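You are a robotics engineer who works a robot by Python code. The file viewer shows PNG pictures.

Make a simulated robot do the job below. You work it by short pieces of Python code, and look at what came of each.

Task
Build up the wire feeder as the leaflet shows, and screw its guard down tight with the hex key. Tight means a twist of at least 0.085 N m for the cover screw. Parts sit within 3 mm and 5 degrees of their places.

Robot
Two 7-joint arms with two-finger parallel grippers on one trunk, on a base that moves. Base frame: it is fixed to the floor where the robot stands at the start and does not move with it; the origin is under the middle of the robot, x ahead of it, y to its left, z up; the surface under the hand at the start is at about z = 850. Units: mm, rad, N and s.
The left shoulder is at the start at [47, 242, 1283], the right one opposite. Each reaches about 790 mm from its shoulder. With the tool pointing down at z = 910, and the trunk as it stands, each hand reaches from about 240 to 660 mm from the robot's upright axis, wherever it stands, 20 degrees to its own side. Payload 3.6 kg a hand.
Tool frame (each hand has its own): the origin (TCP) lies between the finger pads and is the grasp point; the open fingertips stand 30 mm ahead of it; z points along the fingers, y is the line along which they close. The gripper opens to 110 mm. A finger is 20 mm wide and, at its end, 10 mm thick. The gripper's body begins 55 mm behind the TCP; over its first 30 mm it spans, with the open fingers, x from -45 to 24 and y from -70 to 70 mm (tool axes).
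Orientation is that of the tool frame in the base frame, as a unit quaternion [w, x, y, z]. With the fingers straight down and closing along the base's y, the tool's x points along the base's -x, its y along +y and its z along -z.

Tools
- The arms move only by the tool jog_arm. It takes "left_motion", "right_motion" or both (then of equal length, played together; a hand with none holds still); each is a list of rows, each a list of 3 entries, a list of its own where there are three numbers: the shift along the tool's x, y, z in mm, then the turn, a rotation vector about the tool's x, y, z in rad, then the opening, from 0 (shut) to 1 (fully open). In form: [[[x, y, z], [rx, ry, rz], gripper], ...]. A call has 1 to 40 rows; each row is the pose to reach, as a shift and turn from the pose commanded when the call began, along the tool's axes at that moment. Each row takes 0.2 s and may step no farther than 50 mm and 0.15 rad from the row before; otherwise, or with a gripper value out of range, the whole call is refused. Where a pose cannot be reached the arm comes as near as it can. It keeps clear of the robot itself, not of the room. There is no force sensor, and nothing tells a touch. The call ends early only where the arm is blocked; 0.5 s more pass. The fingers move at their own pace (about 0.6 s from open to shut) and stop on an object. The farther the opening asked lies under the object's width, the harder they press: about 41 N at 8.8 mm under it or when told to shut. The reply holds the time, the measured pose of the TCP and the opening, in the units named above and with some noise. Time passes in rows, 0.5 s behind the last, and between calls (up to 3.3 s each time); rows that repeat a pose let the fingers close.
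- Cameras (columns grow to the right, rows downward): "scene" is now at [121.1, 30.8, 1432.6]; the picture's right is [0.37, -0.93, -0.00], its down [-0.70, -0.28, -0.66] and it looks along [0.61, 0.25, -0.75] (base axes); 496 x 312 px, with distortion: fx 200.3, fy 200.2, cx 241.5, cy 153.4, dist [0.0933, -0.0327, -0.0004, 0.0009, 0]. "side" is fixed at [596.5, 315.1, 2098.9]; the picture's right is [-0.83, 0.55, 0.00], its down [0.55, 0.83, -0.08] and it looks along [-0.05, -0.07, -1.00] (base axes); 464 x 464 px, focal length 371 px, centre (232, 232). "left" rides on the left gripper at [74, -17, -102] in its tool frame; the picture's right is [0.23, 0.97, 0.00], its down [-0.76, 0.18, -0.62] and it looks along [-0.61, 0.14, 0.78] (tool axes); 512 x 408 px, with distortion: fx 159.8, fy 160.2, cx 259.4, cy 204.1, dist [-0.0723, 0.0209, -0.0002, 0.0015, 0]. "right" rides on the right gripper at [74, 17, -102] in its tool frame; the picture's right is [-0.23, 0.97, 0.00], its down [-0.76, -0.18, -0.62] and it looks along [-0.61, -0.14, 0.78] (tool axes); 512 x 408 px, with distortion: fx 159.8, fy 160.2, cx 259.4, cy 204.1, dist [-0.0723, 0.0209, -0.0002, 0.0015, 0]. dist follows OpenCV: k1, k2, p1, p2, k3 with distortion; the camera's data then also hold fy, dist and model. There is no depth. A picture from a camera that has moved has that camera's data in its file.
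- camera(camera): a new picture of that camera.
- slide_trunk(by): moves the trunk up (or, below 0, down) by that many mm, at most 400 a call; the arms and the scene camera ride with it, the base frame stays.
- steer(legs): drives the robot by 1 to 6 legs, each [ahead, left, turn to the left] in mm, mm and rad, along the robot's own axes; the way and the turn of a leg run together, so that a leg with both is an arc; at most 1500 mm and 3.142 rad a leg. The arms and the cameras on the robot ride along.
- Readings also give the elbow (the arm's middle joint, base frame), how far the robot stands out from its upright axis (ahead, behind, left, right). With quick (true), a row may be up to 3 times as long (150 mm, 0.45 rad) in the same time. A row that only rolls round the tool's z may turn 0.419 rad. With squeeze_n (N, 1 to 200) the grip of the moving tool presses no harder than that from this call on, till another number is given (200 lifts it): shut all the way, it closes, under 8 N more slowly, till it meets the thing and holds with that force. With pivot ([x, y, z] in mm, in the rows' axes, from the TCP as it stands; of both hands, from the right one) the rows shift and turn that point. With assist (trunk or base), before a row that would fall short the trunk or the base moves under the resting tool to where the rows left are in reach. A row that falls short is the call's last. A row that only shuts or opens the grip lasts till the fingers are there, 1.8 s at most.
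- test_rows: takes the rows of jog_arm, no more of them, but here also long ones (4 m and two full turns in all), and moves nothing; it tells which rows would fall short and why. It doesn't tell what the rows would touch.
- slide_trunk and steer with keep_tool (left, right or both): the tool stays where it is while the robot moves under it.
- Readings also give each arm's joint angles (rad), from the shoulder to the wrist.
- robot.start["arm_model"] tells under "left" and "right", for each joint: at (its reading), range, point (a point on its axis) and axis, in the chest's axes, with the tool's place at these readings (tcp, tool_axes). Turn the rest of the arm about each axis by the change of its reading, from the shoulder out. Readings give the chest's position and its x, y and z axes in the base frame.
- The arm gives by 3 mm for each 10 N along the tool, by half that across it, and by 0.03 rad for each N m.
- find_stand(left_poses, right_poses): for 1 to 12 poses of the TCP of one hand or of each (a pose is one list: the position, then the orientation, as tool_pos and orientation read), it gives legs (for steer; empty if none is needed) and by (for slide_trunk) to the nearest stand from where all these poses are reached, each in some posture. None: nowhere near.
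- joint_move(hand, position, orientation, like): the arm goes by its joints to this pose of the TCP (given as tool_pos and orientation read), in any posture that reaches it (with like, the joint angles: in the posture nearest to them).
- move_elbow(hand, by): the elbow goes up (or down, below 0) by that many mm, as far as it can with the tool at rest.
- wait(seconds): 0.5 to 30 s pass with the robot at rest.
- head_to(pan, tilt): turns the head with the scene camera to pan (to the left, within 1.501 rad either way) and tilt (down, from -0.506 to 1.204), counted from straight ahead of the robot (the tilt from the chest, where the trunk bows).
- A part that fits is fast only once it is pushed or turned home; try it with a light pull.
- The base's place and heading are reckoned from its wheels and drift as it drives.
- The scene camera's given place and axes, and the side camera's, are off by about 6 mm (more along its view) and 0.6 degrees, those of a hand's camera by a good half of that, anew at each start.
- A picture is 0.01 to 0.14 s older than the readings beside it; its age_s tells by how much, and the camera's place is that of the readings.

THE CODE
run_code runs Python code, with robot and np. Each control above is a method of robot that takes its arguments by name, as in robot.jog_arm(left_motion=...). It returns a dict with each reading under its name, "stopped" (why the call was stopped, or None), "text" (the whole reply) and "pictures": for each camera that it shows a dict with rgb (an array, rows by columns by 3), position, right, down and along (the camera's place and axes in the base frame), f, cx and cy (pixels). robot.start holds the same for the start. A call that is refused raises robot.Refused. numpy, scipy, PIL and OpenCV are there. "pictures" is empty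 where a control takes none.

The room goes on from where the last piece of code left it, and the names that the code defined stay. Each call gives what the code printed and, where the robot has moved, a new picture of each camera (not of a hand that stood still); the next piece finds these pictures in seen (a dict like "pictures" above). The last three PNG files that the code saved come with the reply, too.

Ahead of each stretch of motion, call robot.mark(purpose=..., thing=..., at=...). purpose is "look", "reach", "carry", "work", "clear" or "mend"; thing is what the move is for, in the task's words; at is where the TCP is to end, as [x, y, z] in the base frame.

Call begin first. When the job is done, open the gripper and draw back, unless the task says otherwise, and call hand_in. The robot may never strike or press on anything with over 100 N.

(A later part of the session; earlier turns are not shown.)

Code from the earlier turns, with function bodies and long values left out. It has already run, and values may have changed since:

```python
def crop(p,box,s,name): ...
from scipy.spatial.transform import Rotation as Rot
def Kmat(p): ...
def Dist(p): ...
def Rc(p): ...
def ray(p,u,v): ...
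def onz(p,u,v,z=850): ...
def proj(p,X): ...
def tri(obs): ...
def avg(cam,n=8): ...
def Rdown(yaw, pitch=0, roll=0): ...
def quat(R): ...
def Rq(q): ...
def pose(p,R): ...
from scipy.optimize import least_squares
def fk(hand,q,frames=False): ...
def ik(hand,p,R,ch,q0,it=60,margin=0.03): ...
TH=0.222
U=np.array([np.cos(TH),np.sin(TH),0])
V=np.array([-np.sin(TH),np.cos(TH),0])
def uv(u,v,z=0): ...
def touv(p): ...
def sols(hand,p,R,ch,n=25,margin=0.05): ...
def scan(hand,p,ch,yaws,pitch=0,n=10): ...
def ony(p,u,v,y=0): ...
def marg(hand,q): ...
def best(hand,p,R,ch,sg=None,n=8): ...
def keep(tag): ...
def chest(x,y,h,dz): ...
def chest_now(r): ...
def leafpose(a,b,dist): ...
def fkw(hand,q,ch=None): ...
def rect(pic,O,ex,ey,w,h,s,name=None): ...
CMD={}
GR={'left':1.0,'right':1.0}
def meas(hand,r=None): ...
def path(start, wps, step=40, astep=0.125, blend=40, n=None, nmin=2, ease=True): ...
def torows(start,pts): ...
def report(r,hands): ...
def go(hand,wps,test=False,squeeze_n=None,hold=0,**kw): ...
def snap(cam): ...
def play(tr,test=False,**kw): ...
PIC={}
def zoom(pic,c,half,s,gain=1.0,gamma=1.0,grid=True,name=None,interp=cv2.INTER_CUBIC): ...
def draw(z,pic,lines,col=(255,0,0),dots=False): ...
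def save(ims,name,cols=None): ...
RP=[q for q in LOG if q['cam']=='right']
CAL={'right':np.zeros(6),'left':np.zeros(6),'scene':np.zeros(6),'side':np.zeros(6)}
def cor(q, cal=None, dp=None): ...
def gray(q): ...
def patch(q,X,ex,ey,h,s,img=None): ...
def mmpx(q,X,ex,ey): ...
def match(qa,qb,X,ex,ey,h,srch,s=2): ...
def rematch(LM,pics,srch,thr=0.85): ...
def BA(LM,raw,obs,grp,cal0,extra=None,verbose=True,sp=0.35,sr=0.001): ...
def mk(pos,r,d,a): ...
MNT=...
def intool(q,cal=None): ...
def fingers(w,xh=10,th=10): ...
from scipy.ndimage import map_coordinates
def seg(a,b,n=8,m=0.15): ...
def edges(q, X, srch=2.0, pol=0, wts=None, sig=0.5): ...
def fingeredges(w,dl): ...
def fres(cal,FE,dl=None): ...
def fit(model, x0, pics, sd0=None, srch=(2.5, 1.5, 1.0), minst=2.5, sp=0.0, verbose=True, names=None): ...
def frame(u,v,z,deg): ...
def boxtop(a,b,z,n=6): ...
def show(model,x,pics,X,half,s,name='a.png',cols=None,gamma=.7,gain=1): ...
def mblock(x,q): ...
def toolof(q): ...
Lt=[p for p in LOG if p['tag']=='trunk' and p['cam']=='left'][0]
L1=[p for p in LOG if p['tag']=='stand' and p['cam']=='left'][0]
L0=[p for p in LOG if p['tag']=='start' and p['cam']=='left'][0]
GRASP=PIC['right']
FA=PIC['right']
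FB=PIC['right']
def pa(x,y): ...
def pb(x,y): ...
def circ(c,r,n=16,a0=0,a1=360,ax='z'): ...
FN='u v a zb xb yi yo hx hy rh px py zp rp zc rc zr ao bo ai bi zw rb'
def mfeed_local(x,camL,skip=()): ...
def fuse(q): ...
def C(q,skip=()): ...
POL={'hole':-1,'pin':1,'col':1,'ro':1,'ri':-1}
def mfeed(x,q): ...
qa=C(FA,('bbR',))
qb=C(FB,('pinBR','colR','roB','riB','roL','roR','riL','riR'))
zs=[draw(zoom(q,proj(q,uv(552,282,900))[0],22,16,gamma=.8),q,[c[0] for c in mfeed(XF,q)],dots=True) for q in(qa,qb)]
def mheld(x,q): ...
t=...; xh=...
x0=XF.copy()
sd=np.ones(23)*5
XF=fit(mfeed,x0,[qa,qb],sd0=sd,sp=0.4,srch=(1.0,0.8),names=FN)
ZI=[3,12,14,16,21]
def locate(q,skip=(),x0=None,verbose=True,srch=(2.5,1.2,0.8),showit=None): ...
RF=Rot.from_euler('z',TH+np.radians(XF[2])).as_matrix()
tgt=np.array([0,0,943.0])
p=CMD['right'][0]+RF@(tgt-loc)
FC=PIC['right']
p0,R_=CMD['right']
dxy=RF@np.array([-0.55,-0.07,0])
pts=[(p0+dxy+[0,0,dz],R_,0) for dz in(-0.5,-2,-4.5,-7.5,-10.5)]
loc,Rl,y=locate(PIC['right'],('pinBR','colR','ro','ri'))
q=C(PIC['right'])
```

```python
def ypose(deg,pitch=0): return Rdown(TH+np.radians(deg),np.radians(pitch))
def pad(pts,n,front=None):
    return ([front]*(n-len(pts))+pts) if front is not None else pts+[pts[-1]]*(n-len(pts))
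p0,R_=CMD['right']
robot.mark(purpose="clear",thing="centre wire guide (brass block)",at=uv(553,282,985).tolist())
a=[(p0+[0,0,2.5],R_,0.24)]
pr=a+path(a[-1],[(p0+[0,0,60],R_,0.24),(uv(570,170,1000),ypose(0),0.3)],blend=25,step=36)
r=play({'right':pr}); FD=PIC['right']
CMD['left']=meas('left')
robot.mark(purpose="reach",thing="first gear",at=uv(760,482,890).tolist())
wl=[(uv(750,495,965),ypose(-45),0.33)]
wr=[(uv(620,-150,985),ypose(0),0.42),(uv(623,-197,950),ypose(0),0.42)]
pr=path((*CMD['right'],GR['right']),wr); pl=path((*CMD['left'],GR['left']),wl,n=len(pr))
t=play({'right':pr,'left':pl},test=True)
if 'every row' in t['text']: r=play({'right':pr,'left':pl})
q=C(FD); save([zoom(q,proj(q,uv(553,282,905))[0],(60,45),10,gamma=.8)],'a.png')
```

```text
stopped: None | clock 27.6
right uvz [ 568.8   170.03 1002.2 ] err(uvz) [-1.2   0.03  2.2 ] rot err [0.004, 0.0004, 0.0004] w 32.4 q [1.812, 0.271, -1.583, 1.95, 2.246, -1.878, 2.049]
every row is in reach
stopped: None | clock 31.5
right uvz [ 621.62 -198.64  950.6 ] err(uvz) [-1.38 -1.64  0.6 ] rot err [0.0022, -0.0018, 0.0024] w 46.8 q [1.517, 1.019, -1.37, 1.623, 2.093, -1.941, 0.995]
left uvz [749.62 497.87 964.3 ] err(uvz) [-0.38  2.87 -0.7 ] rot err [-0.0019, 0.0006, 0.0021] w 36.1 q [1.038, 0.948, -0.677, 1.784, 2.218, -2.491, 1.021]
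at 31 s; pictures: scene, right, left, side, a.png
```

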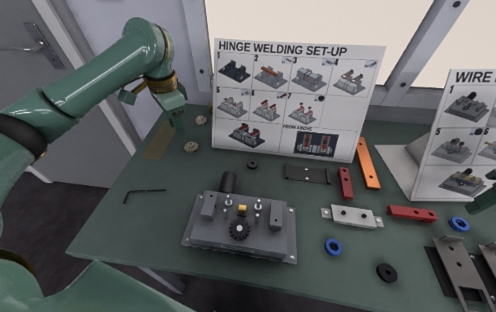

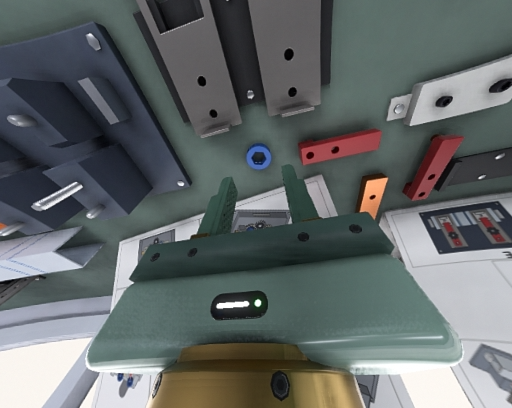

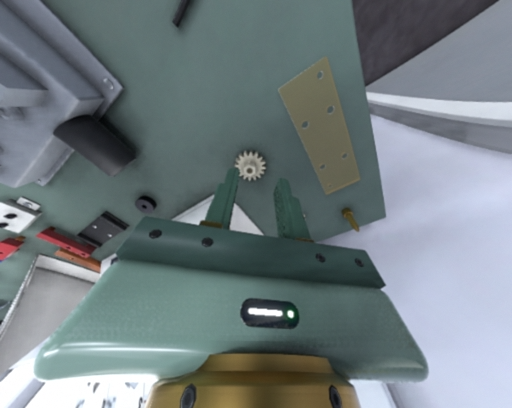

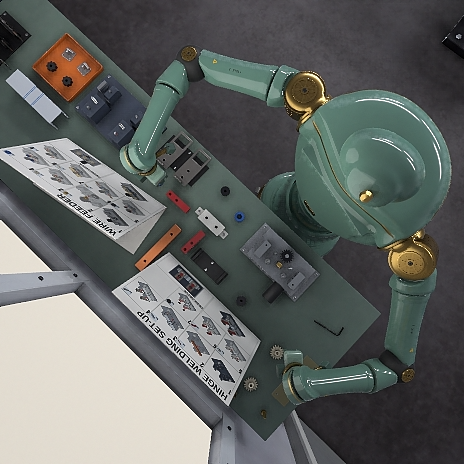

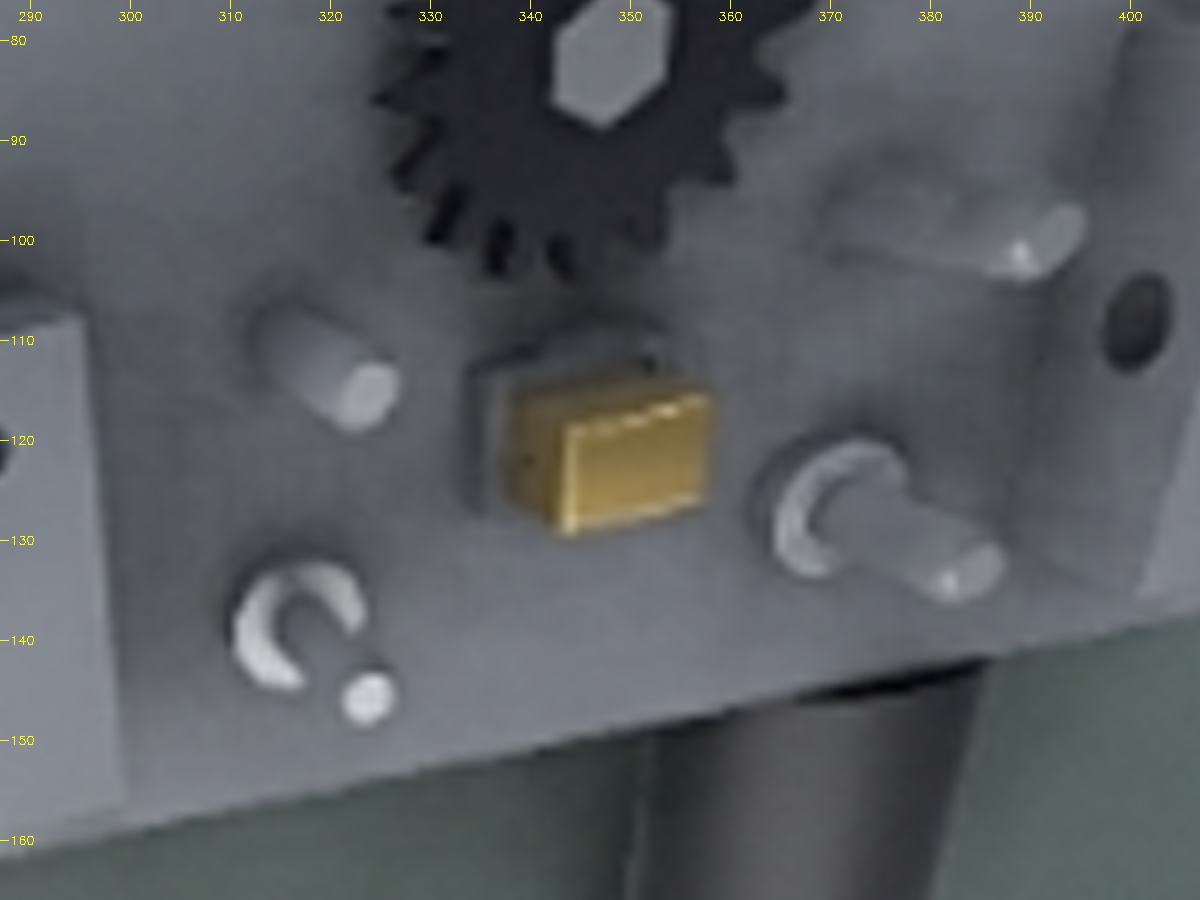

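```python
LG=PIC['left']; BL1=PIC['right']
def prep(q):
    if '_sp' not in q:
        from scipy.ndimage import spline_filter
        img=np.asarray(q['rgb'],float); q['_sp']=[spline_filter(img[...,c],3) for c in range(3)]
    return q
def gfit(model,y0,sd0,srch=(2.5,1.5,1.0),minst=2.5,names='',ys=None,nshow=None,extra=None,verbose=True):
    # model(y)-> list of (pic,points,pol,wts,sigma)
    y0=np.array(y0,float); y=y0.copy() if ys is None else np.array(ys,float); sd0=np.array(sd0,float)
    for s in srch:
        E=[edges(q,X,s,pol,wts) for q,X,pol,wts,sg in model(y)]
        def f(y,full=False):
            r=[(((proj(q,X)-e)*nr).sum(1)*np.clip(st/15,0,1)**.5/(1 if full else sg))[st>minst] for (q,X,pol,wts,sg),(e,nr,st) in zip(model(y),E)]
            r=np.concatenate(r)
            if full: return r
            return np.r_[r,(y-y0)/sd0,extra(y) if extra else []]
        so=least_squares(f,y,loss='soft_l1',x_scale='jac',max_nfev=15); y=so.x
    sd=np.sqrt(np.diag(np.linalg.pinv(so.jac.T@so.jac))); r=f(y,True); nm=names.split()
    if verbose: print('fit',', '.join(f"{nm[i]}={y[i]:.2f}({sd[i]:.2f})" for i in range(len(nm))),'| n',len(r),'rms',round(float(np.sqrt((r**2).mean())),2))
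    return y
def gshow(model,y,views,name='a.png',cols=None,gamma=.8):
    M=model(y); zs=[]
    for key,X,half,s in views:
        its=[m for m in M if m[0].get('key')==key]; q=its[0][0]
        z=zoom(q,proj(q,X)[0],half,s,gamma=gamma); draw(z,q,[m[1] for m in its],dots=True); zs.append(z)
    save(zs,name,cols)
SC=np.array([1,1,1,.001,.001,.001])
for k,q in dict(L0=L0,Lt=Lt,L1=L1,LG=LG).items(): prep(q); q['key']=k
L0['skip']=Lt['skip']=('r','pinF','col','bore'); L1['skip']=('pinF','pinBR','col','ri')
def mcalL(y):
    cal=y[:6]*SC; g=y[7:10]*[1,1,.001]; out=[]
    for i,q in enumerate((L0,Lt,L1)):
        d=y[10+6*i:16+6*i]*SC
        if i<2: d[:2]+=g[:2]+g[2]*np.array([-q['position'][1],q['position'][0]]); d[5]+=g[2]
        c=cor(q,cal,d); out+=[(c,X,pol,None,.4) for X,pol in mfeed(XF,c)]
    for q,w in((L1,109.7),(LG,36.1)):
        t=intool(q,cal); t['key']='f'+q['key']; out+=[(t,X,0,None,.7) for X in fingeredges(w,y[6])]
    return out
y0=np.r_[np.zeros(6),0.64,-3.4,-3.2,-2.9,np.zeros(18)]
gshow(mcalL,y0,[('L1',uv(553,282,910),(90,45),8),('Lt',uv(553,282,910),(90,30),8)],'a.png',1)
gshow(mcalL,y0,[('fL1',[0,0,15],(90,40),8),('fLG',[0,0,15],(90,40),8)],'b.png',1,gamma=.6)
```

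```text
at 31 s; pictures: a.png, b.png
```

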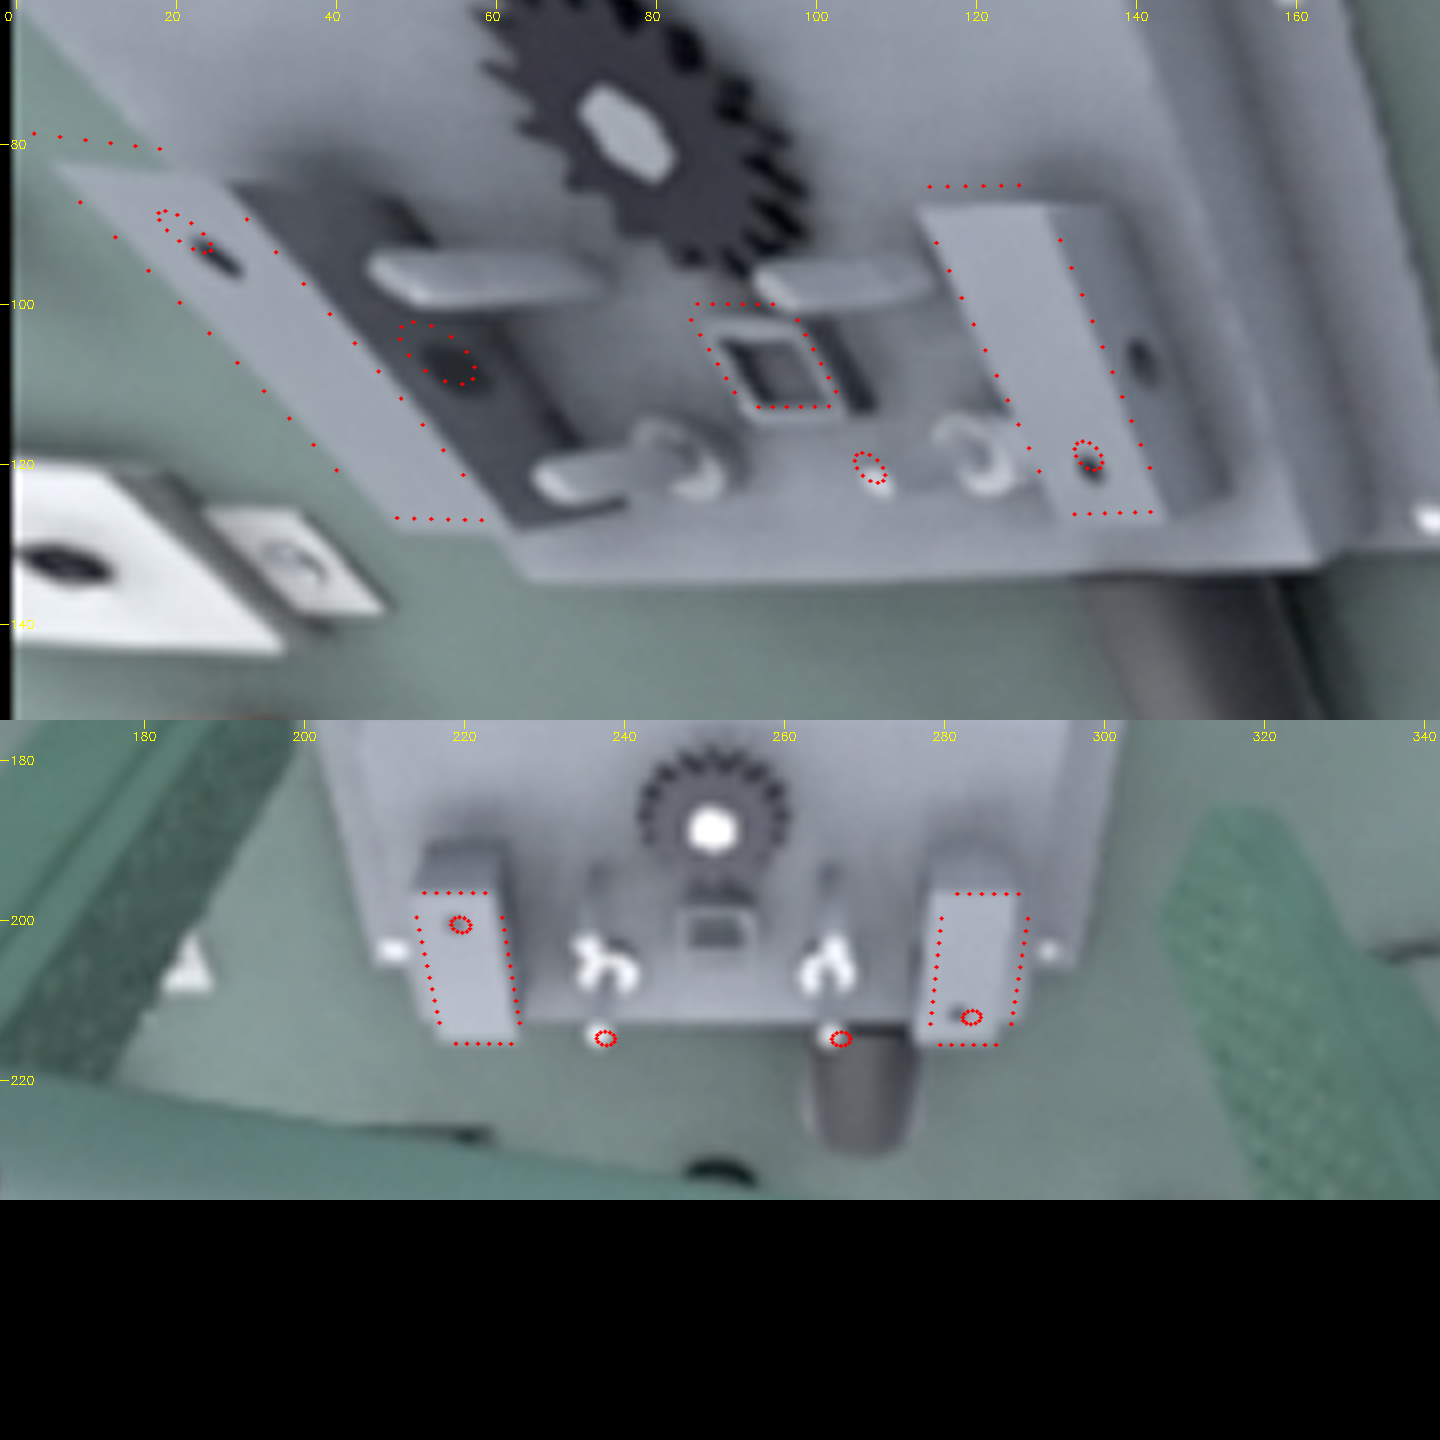

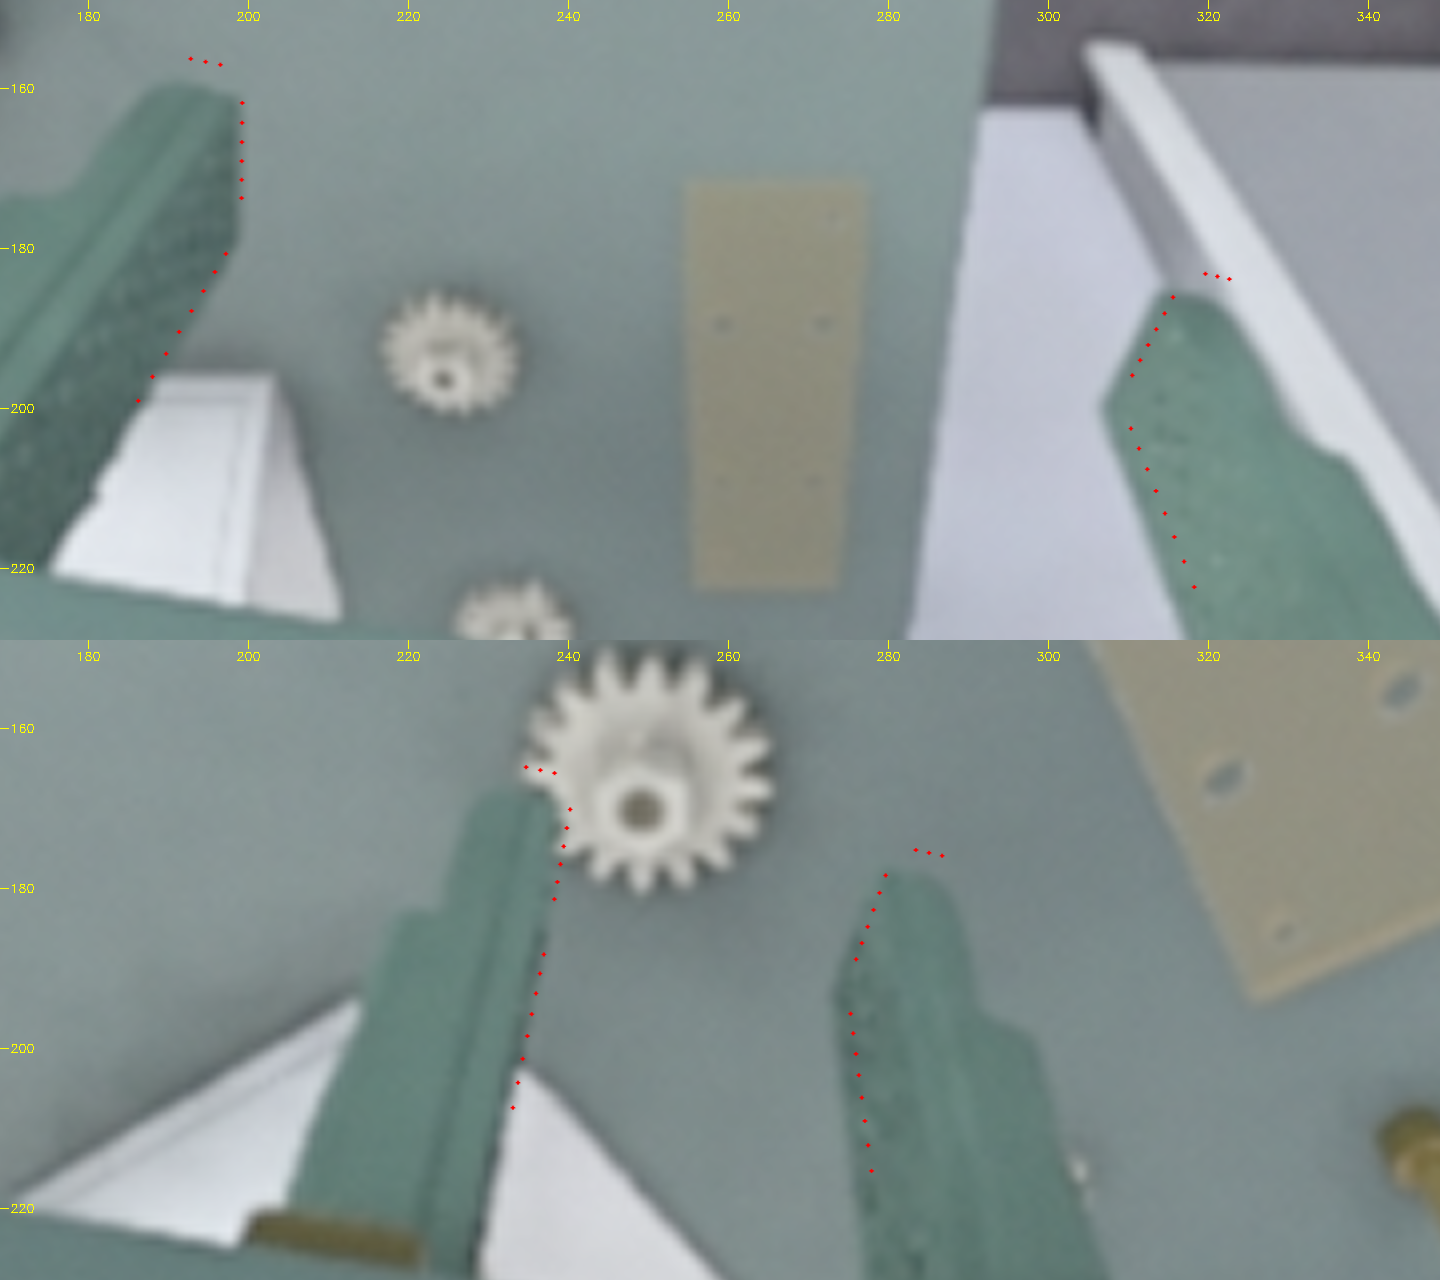

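```python
print([touv(onz(L1,*p,853)) for p in[(254.3,171.5),(277.6,171.7),(273.7,222.8),(255.7,222.5)]])
def mguard_local(Lh,Wh,z): return boxtop(Lh,Wh,z,10)
def mcalL2(y):
    out=mcalL(y); cal=y[:6]*SC; gu,gv,ga,Lh,Wh,gz=y[34:40]; F=frame(gu,gv,0,ga)
    for q,d in((L1,y[22:28]),(fuse(LG),y[28:34])):
        c=cor(q,cal,d*SC); out+=[(c,F(X),1,(1,0,-1),.5) for X in mguard_local(Lh,Wh,gz)]
    return out
y0=np.r_[np.zeros(6),0.64,-3.4,-3.2,-2.9,np.zeros(24),782,590,0,85,27,852]
sd=np.r_[3,3,5,6,6,6,.3,2,2,3,np.tile([.4,.4,.4,1.2,1.2,1.2],4),20,20,5,5,5,.7]
ys=y0.copy(); ys[:3]=[1.3,-2.6,-2.5]
yL=gfit(mcalL2,y0,sd,srch=(4,3,2,1.2),ys=ys,names='tx ty tz rx ry rz dl gx gy ga')
print(yL[10:34].reshape(4,6),yL[34:])
gshow(mcalL2,yL,[('L1',uv(553,282,910),(90,35),7),('fL1',[0,0,15],(90,35),7),('LG',uv(782,590,852),(90,75),4),('fLG',[0,0,15],(90,35),7)],'a.png',1)
```

```text
[array([699.26, 550.59, 853.  ]), array([699.57, 606.14, 853.  ]), array([870.89, 607.05, 853.  ]), array([869.71, 552.19, 853.  ])]
fit tx=1.82(0.29), ty=-1.31(0.46), tz=-4.89(0.52), rx=-2.47(2.34), ry=-1.71(1.73), rz=0.68(1.26), dl=0.68(0.15), gx=-3.58(1.00), gy=-1.30(1.10), ga=-2.51(1.90) | n 499 rms 0.24
[[-0.08  0.18  0.09  0.73  0.25  0.27]
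 [ 0.07 -0.11  0.7  -0.07 -0.92 -0.37]
 [ 0.18  1.64  0.01 -0.23 -0.08  0.06]
 [-0.04 -0.15  0.19 -0.15 -0.27 -0.07]] [785.68 582.08   0.09  86.36  28.62 851.72]
at 31 s; pictures: none, as the robot has not moved
```

View /workdir/runs/start0/a.png

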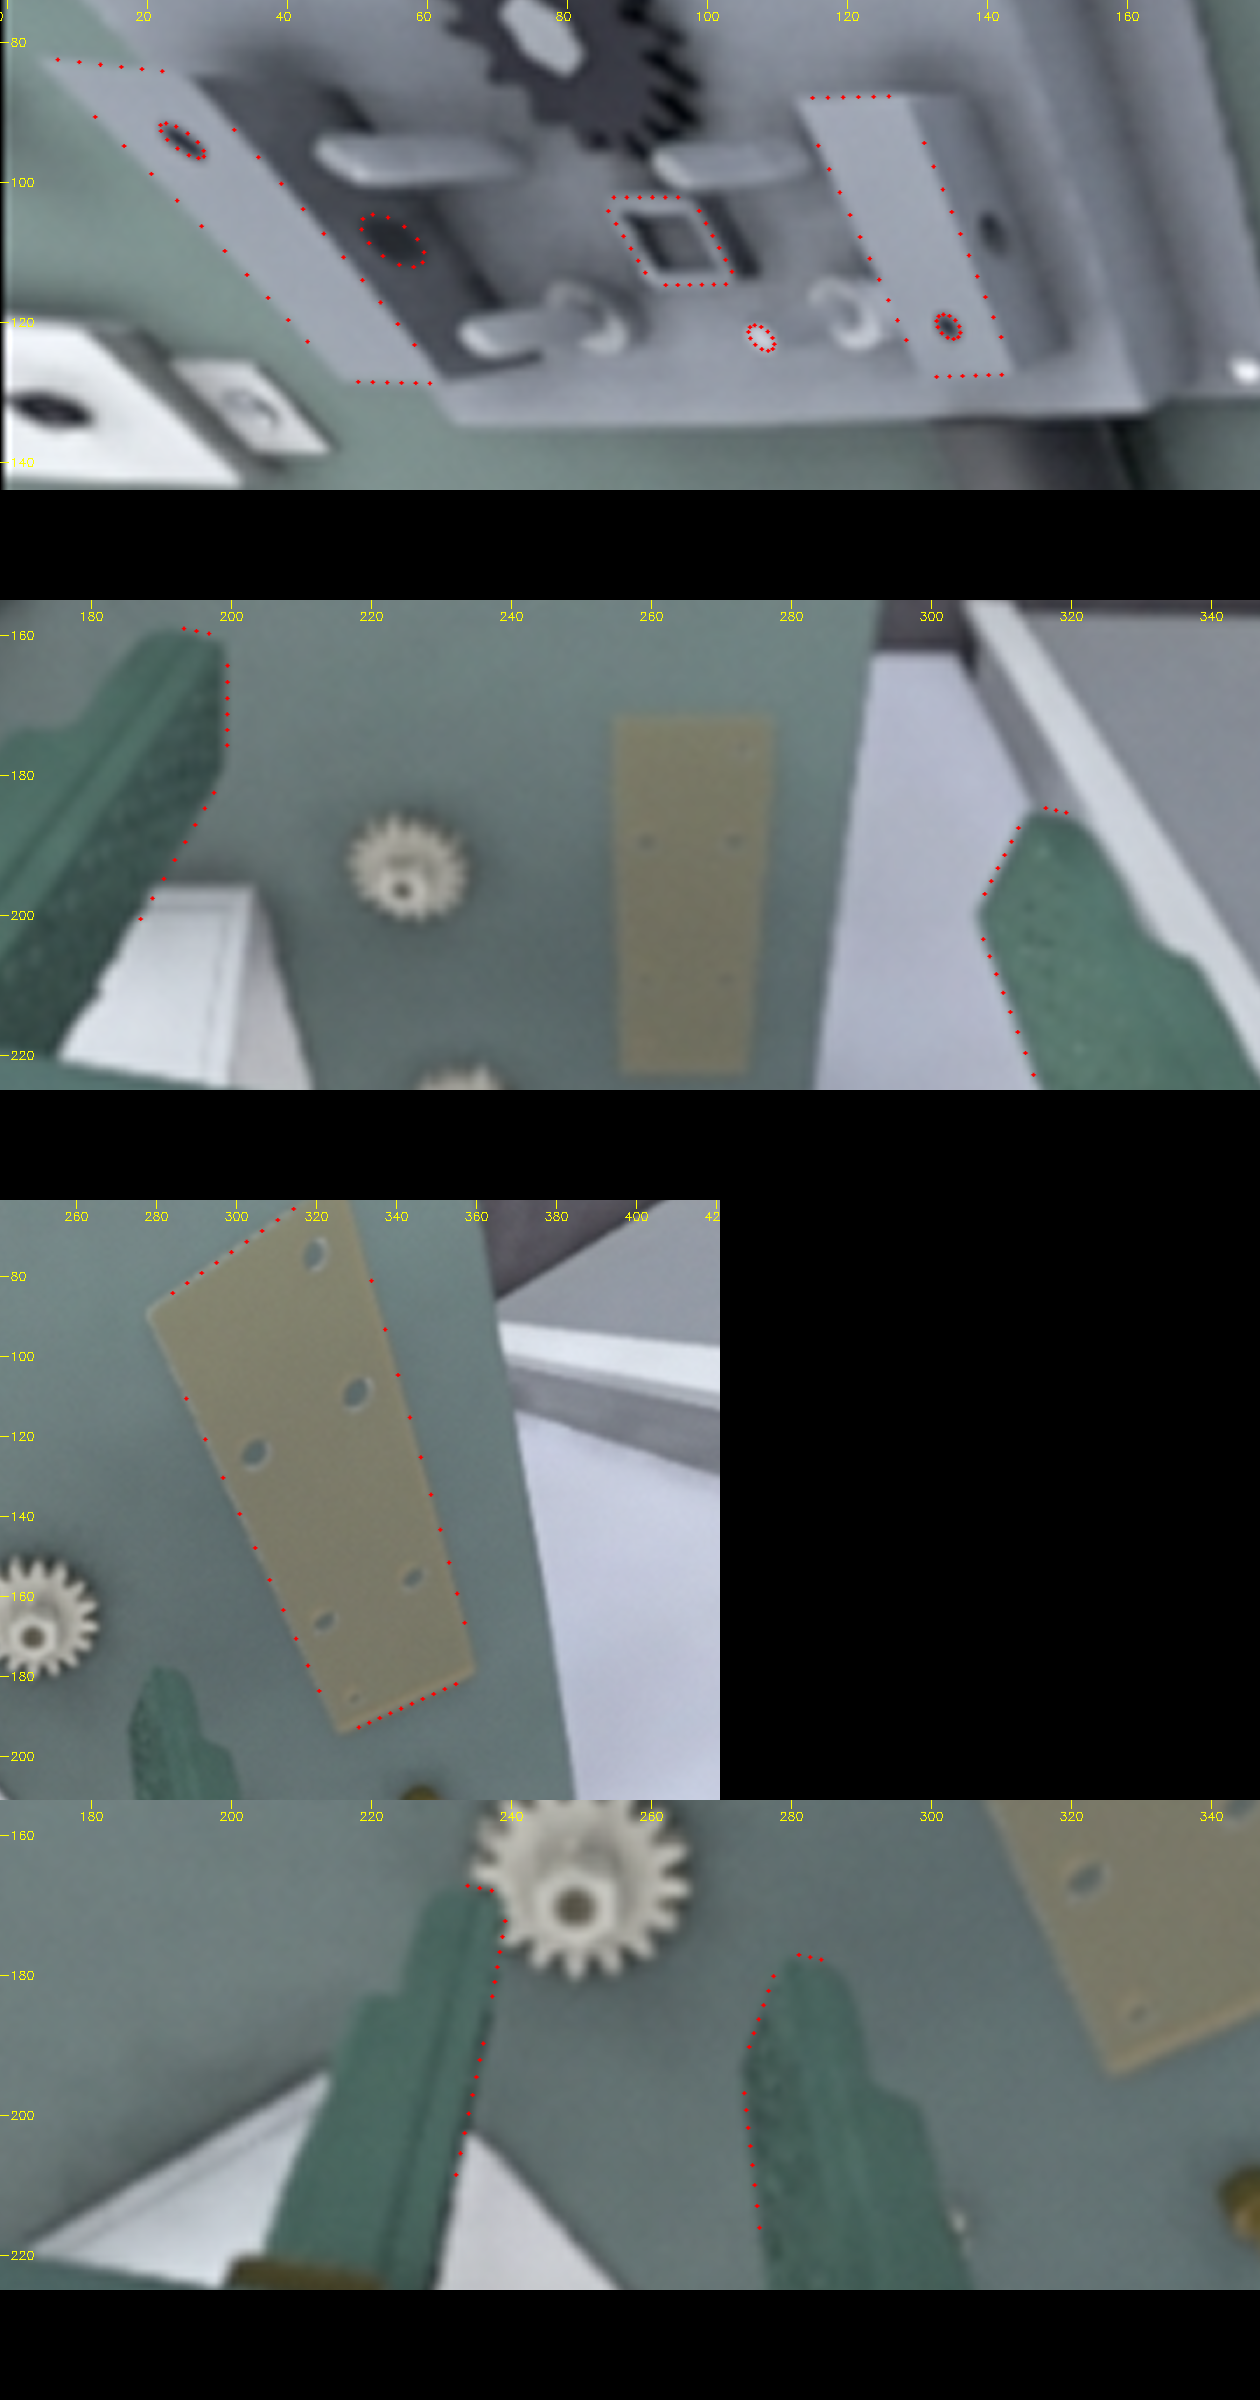

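```python
CAL['left']=yL[:6]*SC
_snap=snap
def snap(cam,n=4):
    ps=[_snap(cam) for i in range(n)]; q=ps[-1]
    q['rgb']=np.mean([np.asarray(p['rgb'],np.float32)*np.mean(q['rgb'])/np.mean(p['rgb']) for p in ps],0); return prep(q)
a,b=_snap('left'),_snap('left'); print(np.abs(np.asarray(a['rgb'],float)-b['rgb']).mean(),a['position'],b['position'],LG['position'])
LG=snap('left'); q=C(LG); L1c=cor(L1)
X,res=tri([(q,249.1,170.2),(L1c,224.3,196.4)]); print(touv(X),res)
def top(q,c,half,s,gamma=1,gain=1):
    im=rect(q,uv(c[0]+half,c[1]+half,c[2]),-V,-U,2*half,2*half,s); return (255*np.clip(im*gain/255,0,1)**gamma).astype(np.uint8)
g=touv(X)
ims=[top(q,[g[0],g[1],870],30,11,1.5),top(q,[g[0],g[1],858],30,11,1.5),top(C(FA),[514.7,282.3,898],30,11,.6),top(C(FB),[514.7,282.3,898],30,11,.6)]
save(ims,'a.png',2)
```

```text
3.7618767233455883 [ 549.9  673.8 1066.3] [ 549.9  673.8 1066.3] [ 549.9  673.8 1066.3]
[761.43 473.85 866.65] [array([-0.4,  0.4]), array([ 0.3, -0.1])]
at 31 s; pictures: a.png
```

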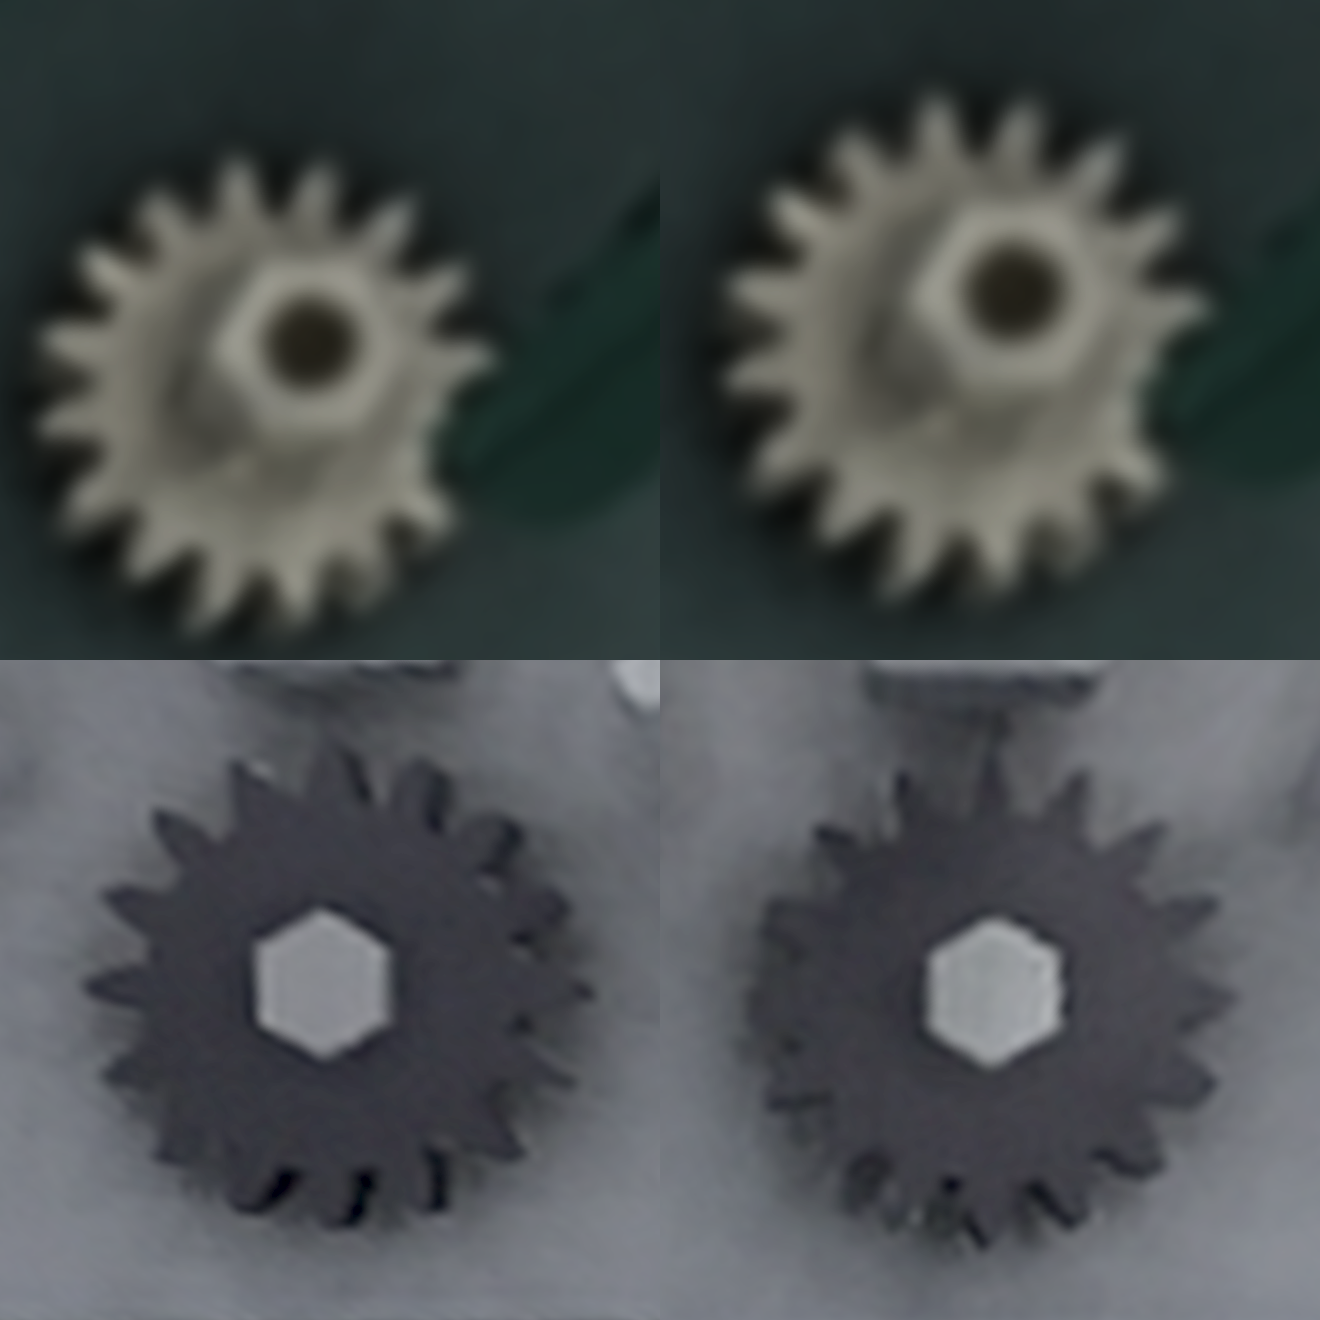

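```python
def hexe(af,z,a0,n=4,m=.2):
    R=af/np.sqrt(3); c=[[R*np.cos(np.radians(a0+60*k)),R*np.sin(np.radians(a0+60*k)),z] for k in range(7)]
    return [seg(c[k],c[k+1],n,m) for k in range(6)]
def harm(q,F,z,radii,k,mask=None,img=None,n=720):
    a=np.arange(n)*2*np.pi/n; img=gray(q) if img is None else img; tot=0; w=np.ones(n) if mask is None else mask(np.degrees(a))
    for r in radii:
        pp=proj(q,F(np.c_[r*np.cos(a),r*np.sin(a),z+0*a])); I=map_coordinates(img,[pp[:,1],pp[:,0]],order=3)
        A=np.c_[np.ones(n),np.cos(a),np.sin(a),np.cos(2*a),np.sin(2*a),np.cos(k*a),np.sin(k*a)]
        c=np.linalg.lstsq(A*w[:,None],I*w,rcond=None)[0]; tot=tot+c[-2]+1j*c[-1]
    return np.degrees(np.angle(tot))/k,abs(tot)/len(radii)
def teeth(z,ph,r0=18.3,r1=21,w0=1.95,w1=0.95,ks=range(16)):
    out=[]
    for k in ks:
        Rz=Rot.from_euler('z',np.radians(ph+22.5*k)).as_matrix()
        out+=[seg([r0,-w0,z],[r1,-w1,z],2,.15)@Rz.T,seg([r1,w1,z],[r0,w0,z],2,.15)@Rz.T]
    return out
def mgear(x,q):
    u,v,zh,zg,ah,af,rh,ph,w0,w1=x; F=frame(u,v,0,0)
    return [(F(circ([0,0,zh],rh,16)),-1)]+[(F(e),1) for e in hexe(af,zh,ah)]+[(F(e),1) for e in teeth(zg,ph,w0=w0,w1=w1,ks=q.get('ks',range(16)))]
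g=touv(onz(q,249.1,170.2,870)); print(g)
F=frame(g[0],g[1],0,0); print(harm(q,F,858,(19,20,21),16),harm(q,F,870,(8.3,8.8),6))
ph=harm(q,F,858,(19,20,21),16)[0]
q['ks']=[k for k in range(16) if not 225<(ph+22.5*k)%360<290]
XG=fit(mgear,[g[0],g[1],870,858,35,16,4.3,ph,1.95,.95],[q],sd0=[3,3,3,.1,10,1,1,5,1,1],srch=(1.2,1,.8),names='u v zh zg ah af rh ph w0 w1')
show(mgear,XG,[q],uv(g[0],g[1],862),20,24,gamma=1.3)
def mpin(x,q):
    u,v,zh,zg,ah,af,ph,w0,w1=x; F=frame(u,v,0,XF[2])
    cam=touv(q['position']); ang=np.degrees(np.arctan2(cam[1]-v,cam[0]-u)); out=[(F(e),1) for e in hexe(af,zh,ah)]
    T=teeth(zg,ph,w0=w0,w1=w1)
    for e in T:
        t=e[1]-e[0]; nout=np.array([t[1],-t[0]])
        if nout@(cam[:2]-[u,v]-e[0][:2])<0: out.append((F(e),-1))
    return out
XP=fit(mpin,[514.7,282.3,900,898,0,12,0,1.95,.95],[C(FA),C(FB),C(FD),C(FC)],sp=.4,srch=(1.2,1,.8),names='u v zh zg ah af ph w0 w1')
```

```text
[759.92 475.69 870.  ]
(np.float64(8.483463060185386), np.float64(38.0968015180912)) (np.float64(-28.19522006389745), np.float64(6.16623789904345))
fit u=760.18(0.11), v=475.72(0.09), zh=869.99(0.33), zg=858.00(0.10), ah=32.96(2.90), af=15.71(0.21), rh=3.89(0.11), ph=8.51(0.21), w0=2.07(0.11), w1=1.78(0.12) | n 89 rms 0.13 
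Traceback (most recent call last):
  File "code36", line 35, in <module>
    XP=fit(mpin,[514.7,282.3,900,898,0,12,0,1.95,.95],[C(FA),C(FB),C(FD),C(FC)],sp=.4,srch=(1.2,1,.8),names='u v zh zg ah af ph w0 w1')
  File "code21", line 18, in fit
    so=least_squares(f,y,loss='soft_l1',x_scale='jac',max_nfev=25); y=so.x
ValueError: could not broadcast input array from shape (221,) into shape (225,)
at 31 s; pictures: a.png
```

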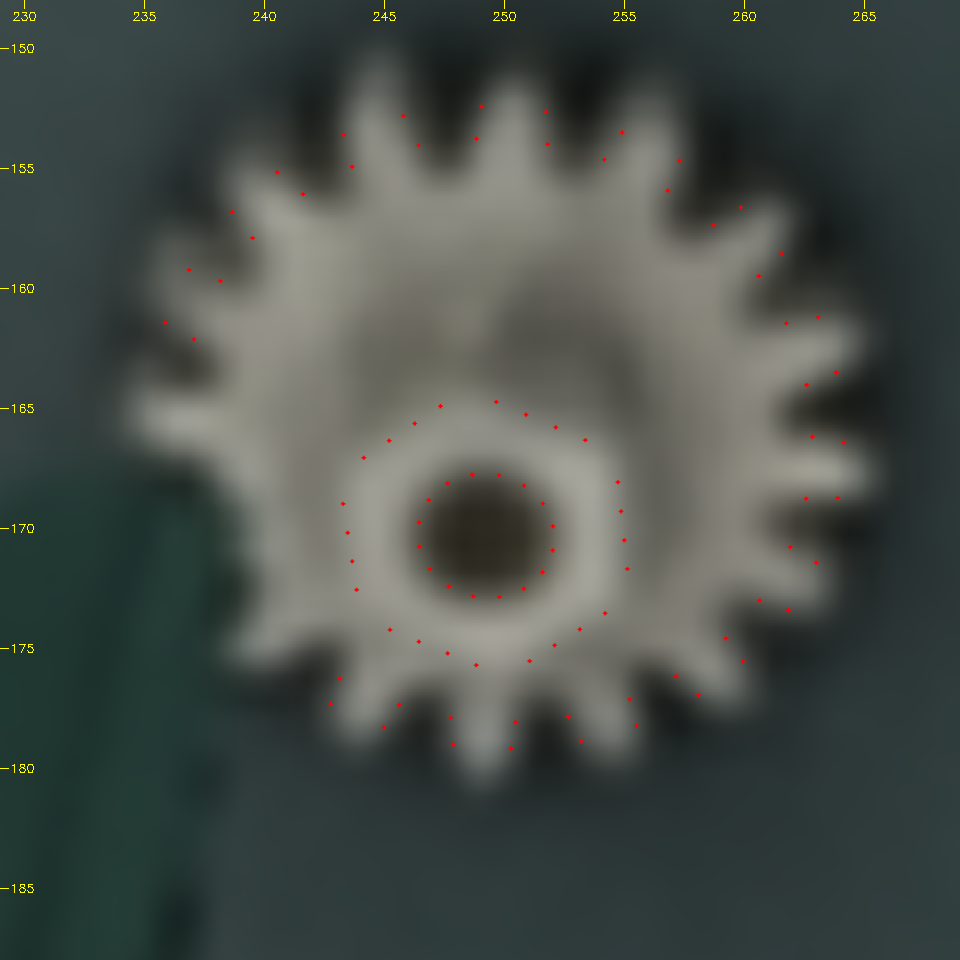

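```python
def onplane(q,u,v,n,d0):
    d=ray(q,u,v); o=np.array(q['position']); n=np.array(n,float); return o+d*(d0-o@n)/(d@n)
t=intool(RP[5]); print('finger step',[onplane(t,*p,[1,0,0],10) for p in[(224,193.5),(218,196),(288.5,180.3),(294,181),(229,178),(286,168)]])
def mpin(x,q):
    u,v,zh,zg,ah,af,ph,w0,w1=x; F=frame(u,v,0,XF[2]); cam=touv(q['position'])[:2]-[514.7,282.3]; out=[(F(e),1) for e in hexe(af,zh,ah)]
    for e,e0 in zip(teeth(zg,ph,w0=w0,w1=w1),teeth(898,0)):
        t=e0[1]-e0[0]
        if np.array([t[1],-t[0]])@(cam-e0[0][:2])<0: out.append((F(e),-1))
    return out
XP=fit(mpin,[514.7,282.3,900,898,0,12,0,1.95,.95],[C(FA),C(FB),C(FD),C(FC)],sp=.4,srch=(1.2,1,.8),names='u v zh zg ah af ph w0 w1')
def aim(hand,p):
    # command that should bring the measured pose to p, allowing for the present offset
    return p-(fuse(PIC[hand])['ftool'][0]-CMD[hand][0])
PIC['left']=LG
r=go('left',[(aim('left',uv(XG[0],XG[1],910)),ypose(-29),0.29)],step=25)
LG2=PIC['left']; q2=C(LG2)
q2['ks']=[k for k in range(16) if not (25<(8.5+22.5*k)%360<100 or 205<(8.5+22.5*k)%360<280)]
XG2=fit(mgear,XG,[q,q2],sd0=[3,3,3,3,10,1,1,5,1,1],srch=(1.5,1,.8),sp=.3,names='u v zh zg ah af rh ph w0 w1')
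show(mgear,XG2,[q2],uv(g[0],g[1],862),34,14,gamma=1.2); print(touv(q2['ftool'][0]))
```

```text
finger step [array([ 10.  , -25.69,   0.67]), array([ 10.  , -30.6 ,  -1.28]), array([10.  , 27.59,  1.34]), array([10.  , 31.46, -1.15]), array([ 10.  , -25.36,  25.95]), array([10.  , 28.34, 22.16])]
fit u=514.13(0.33), v=282.10(0.28), zh=900.35(0.92), zg=898.68(0.97), ah=0.03(1.16), af=11.49(0.08), ph=0.06(0.12), w0=1.88(0.11), w1=1.00(0.11) | n 205 rms 0.11 [ 0.82  0.32  0.17 -0.17  0.08 -0.06 -0.22 -0.05  0.03 -0.01 -0.4  -0.13]
stopped: None | clock 33.0
left uvz [761.4  475.11 910.2 ] err(uvz) [ 0.45  1.12 -0.5 ] rot err [0.0023, 0.0017, 0.0032] w 32.8 q [0.96, 0.846, -0.696, 1.702, 1.981, -2.347, 1.168]
fit u=760.66(0.74), v=475.16(0.47), zh=869.06(1.56), zg=856.99(1.67), ah=31.93(1.88), af=15.86(0.20), rh=3.98(0.08), ph=8.52(0.15), w0=2.12(0.10), w1=1.67(0.10) | n 160 rms 0.19 [-0.11  0.19 -0.08  0.12 -0.2   0.06]
[761.29 474.38 910.3 ]
at 33 s; pictures: scene, left, side, a.png
```

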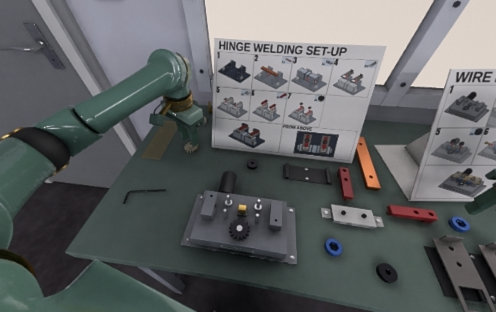

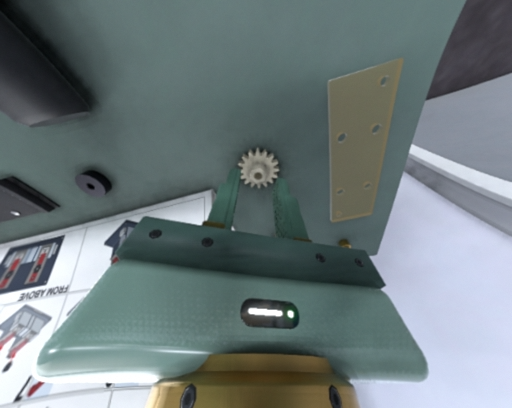

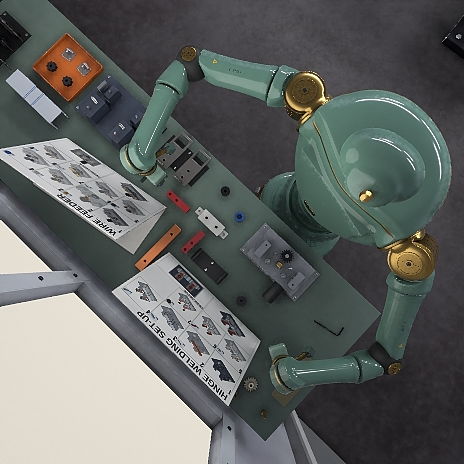

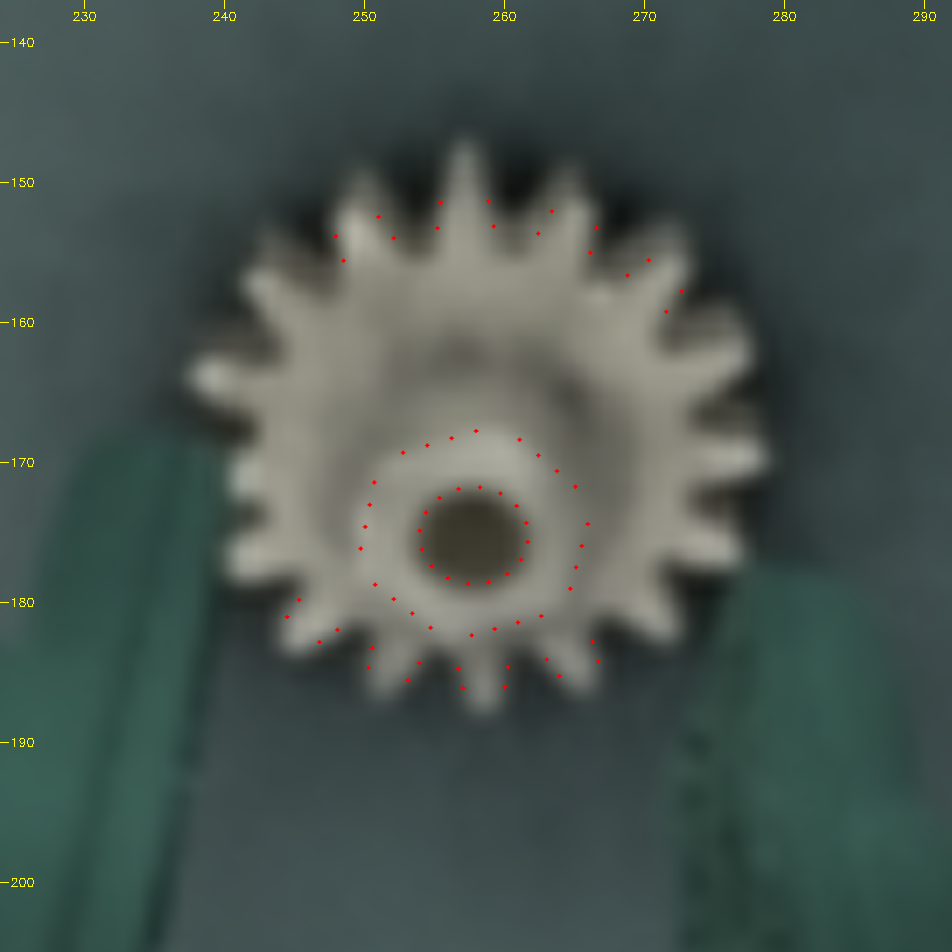

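```python
p=aim('left',uv(760.6,475.1,889.8)); R_=ypose(-29)
pts=path((*CMD['left'],GR['left']),[(p,R_,0.25)],step=10)+[(p,R_,0)]
r=play({'left':pts},squeeze_n=35)
LG3=PIC['left']; q3=C(LG3); print(touv(q3['ftool'][0]))
def mgear2(x,q):
    u,v,zh,zg,ah,af,rh,ph,w0,w1=x; F=frame(u,v,0,0); hx=hexe(af,zh,ah)
    return [(F(circ([0,0,zh],rh,16)),-1)]+[(F(hx[k]),1) for k in q.get('hk',range(6))]+[(F(e),1) for e in teeth(zg,ph,w0=w0,w1=w1,ks=q.get('ks',range(16)))]
q3['ks']=[k for k in range(16) if 110<(8.5+22.5*k)%360<195 or (8.5+22.5*k)%360>320]; q3['hk']=[1,2,4,5]
x0=XG2.copy(); x0[2:4]=[870,858]
XG3=fit(mgear2,x0,[q3],sd0=[3,3,.01,.01,10,1,1,5,1,1],srch=(1.5,1,.8),names='u v zh zg ah af rh ph w0 w1')
show(mgear2,XG3,[q3],uv(g[0],g[1],862),34,14,gamma=1.2)
```

```text
stopped: None | clock 35.3
left uvz [758.98 475.76 890.9 ] err(uvz) [-1.28  1.05  0.7 ] rot err [0.0028, 0.0057, 0.0012] w 15.0 q [0.908, 0.833, -0.682, 1.691, 1.911, -2.302, 1.119]
[759.78 475.12 890.62]
fit u=760.78(0.18), v=474.19(0.12), zh=870.00(0.01), zg=858.00(0.01), ah=27.25(5.69), af=16.72(0.57), rh=3.33(0.16), ph=8.67(0.32), w0=2.27(0.19), w1=1.59(0.18) | n 34 rms 0.25
at 35 s; pictures: scene, left, side, a.png
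```

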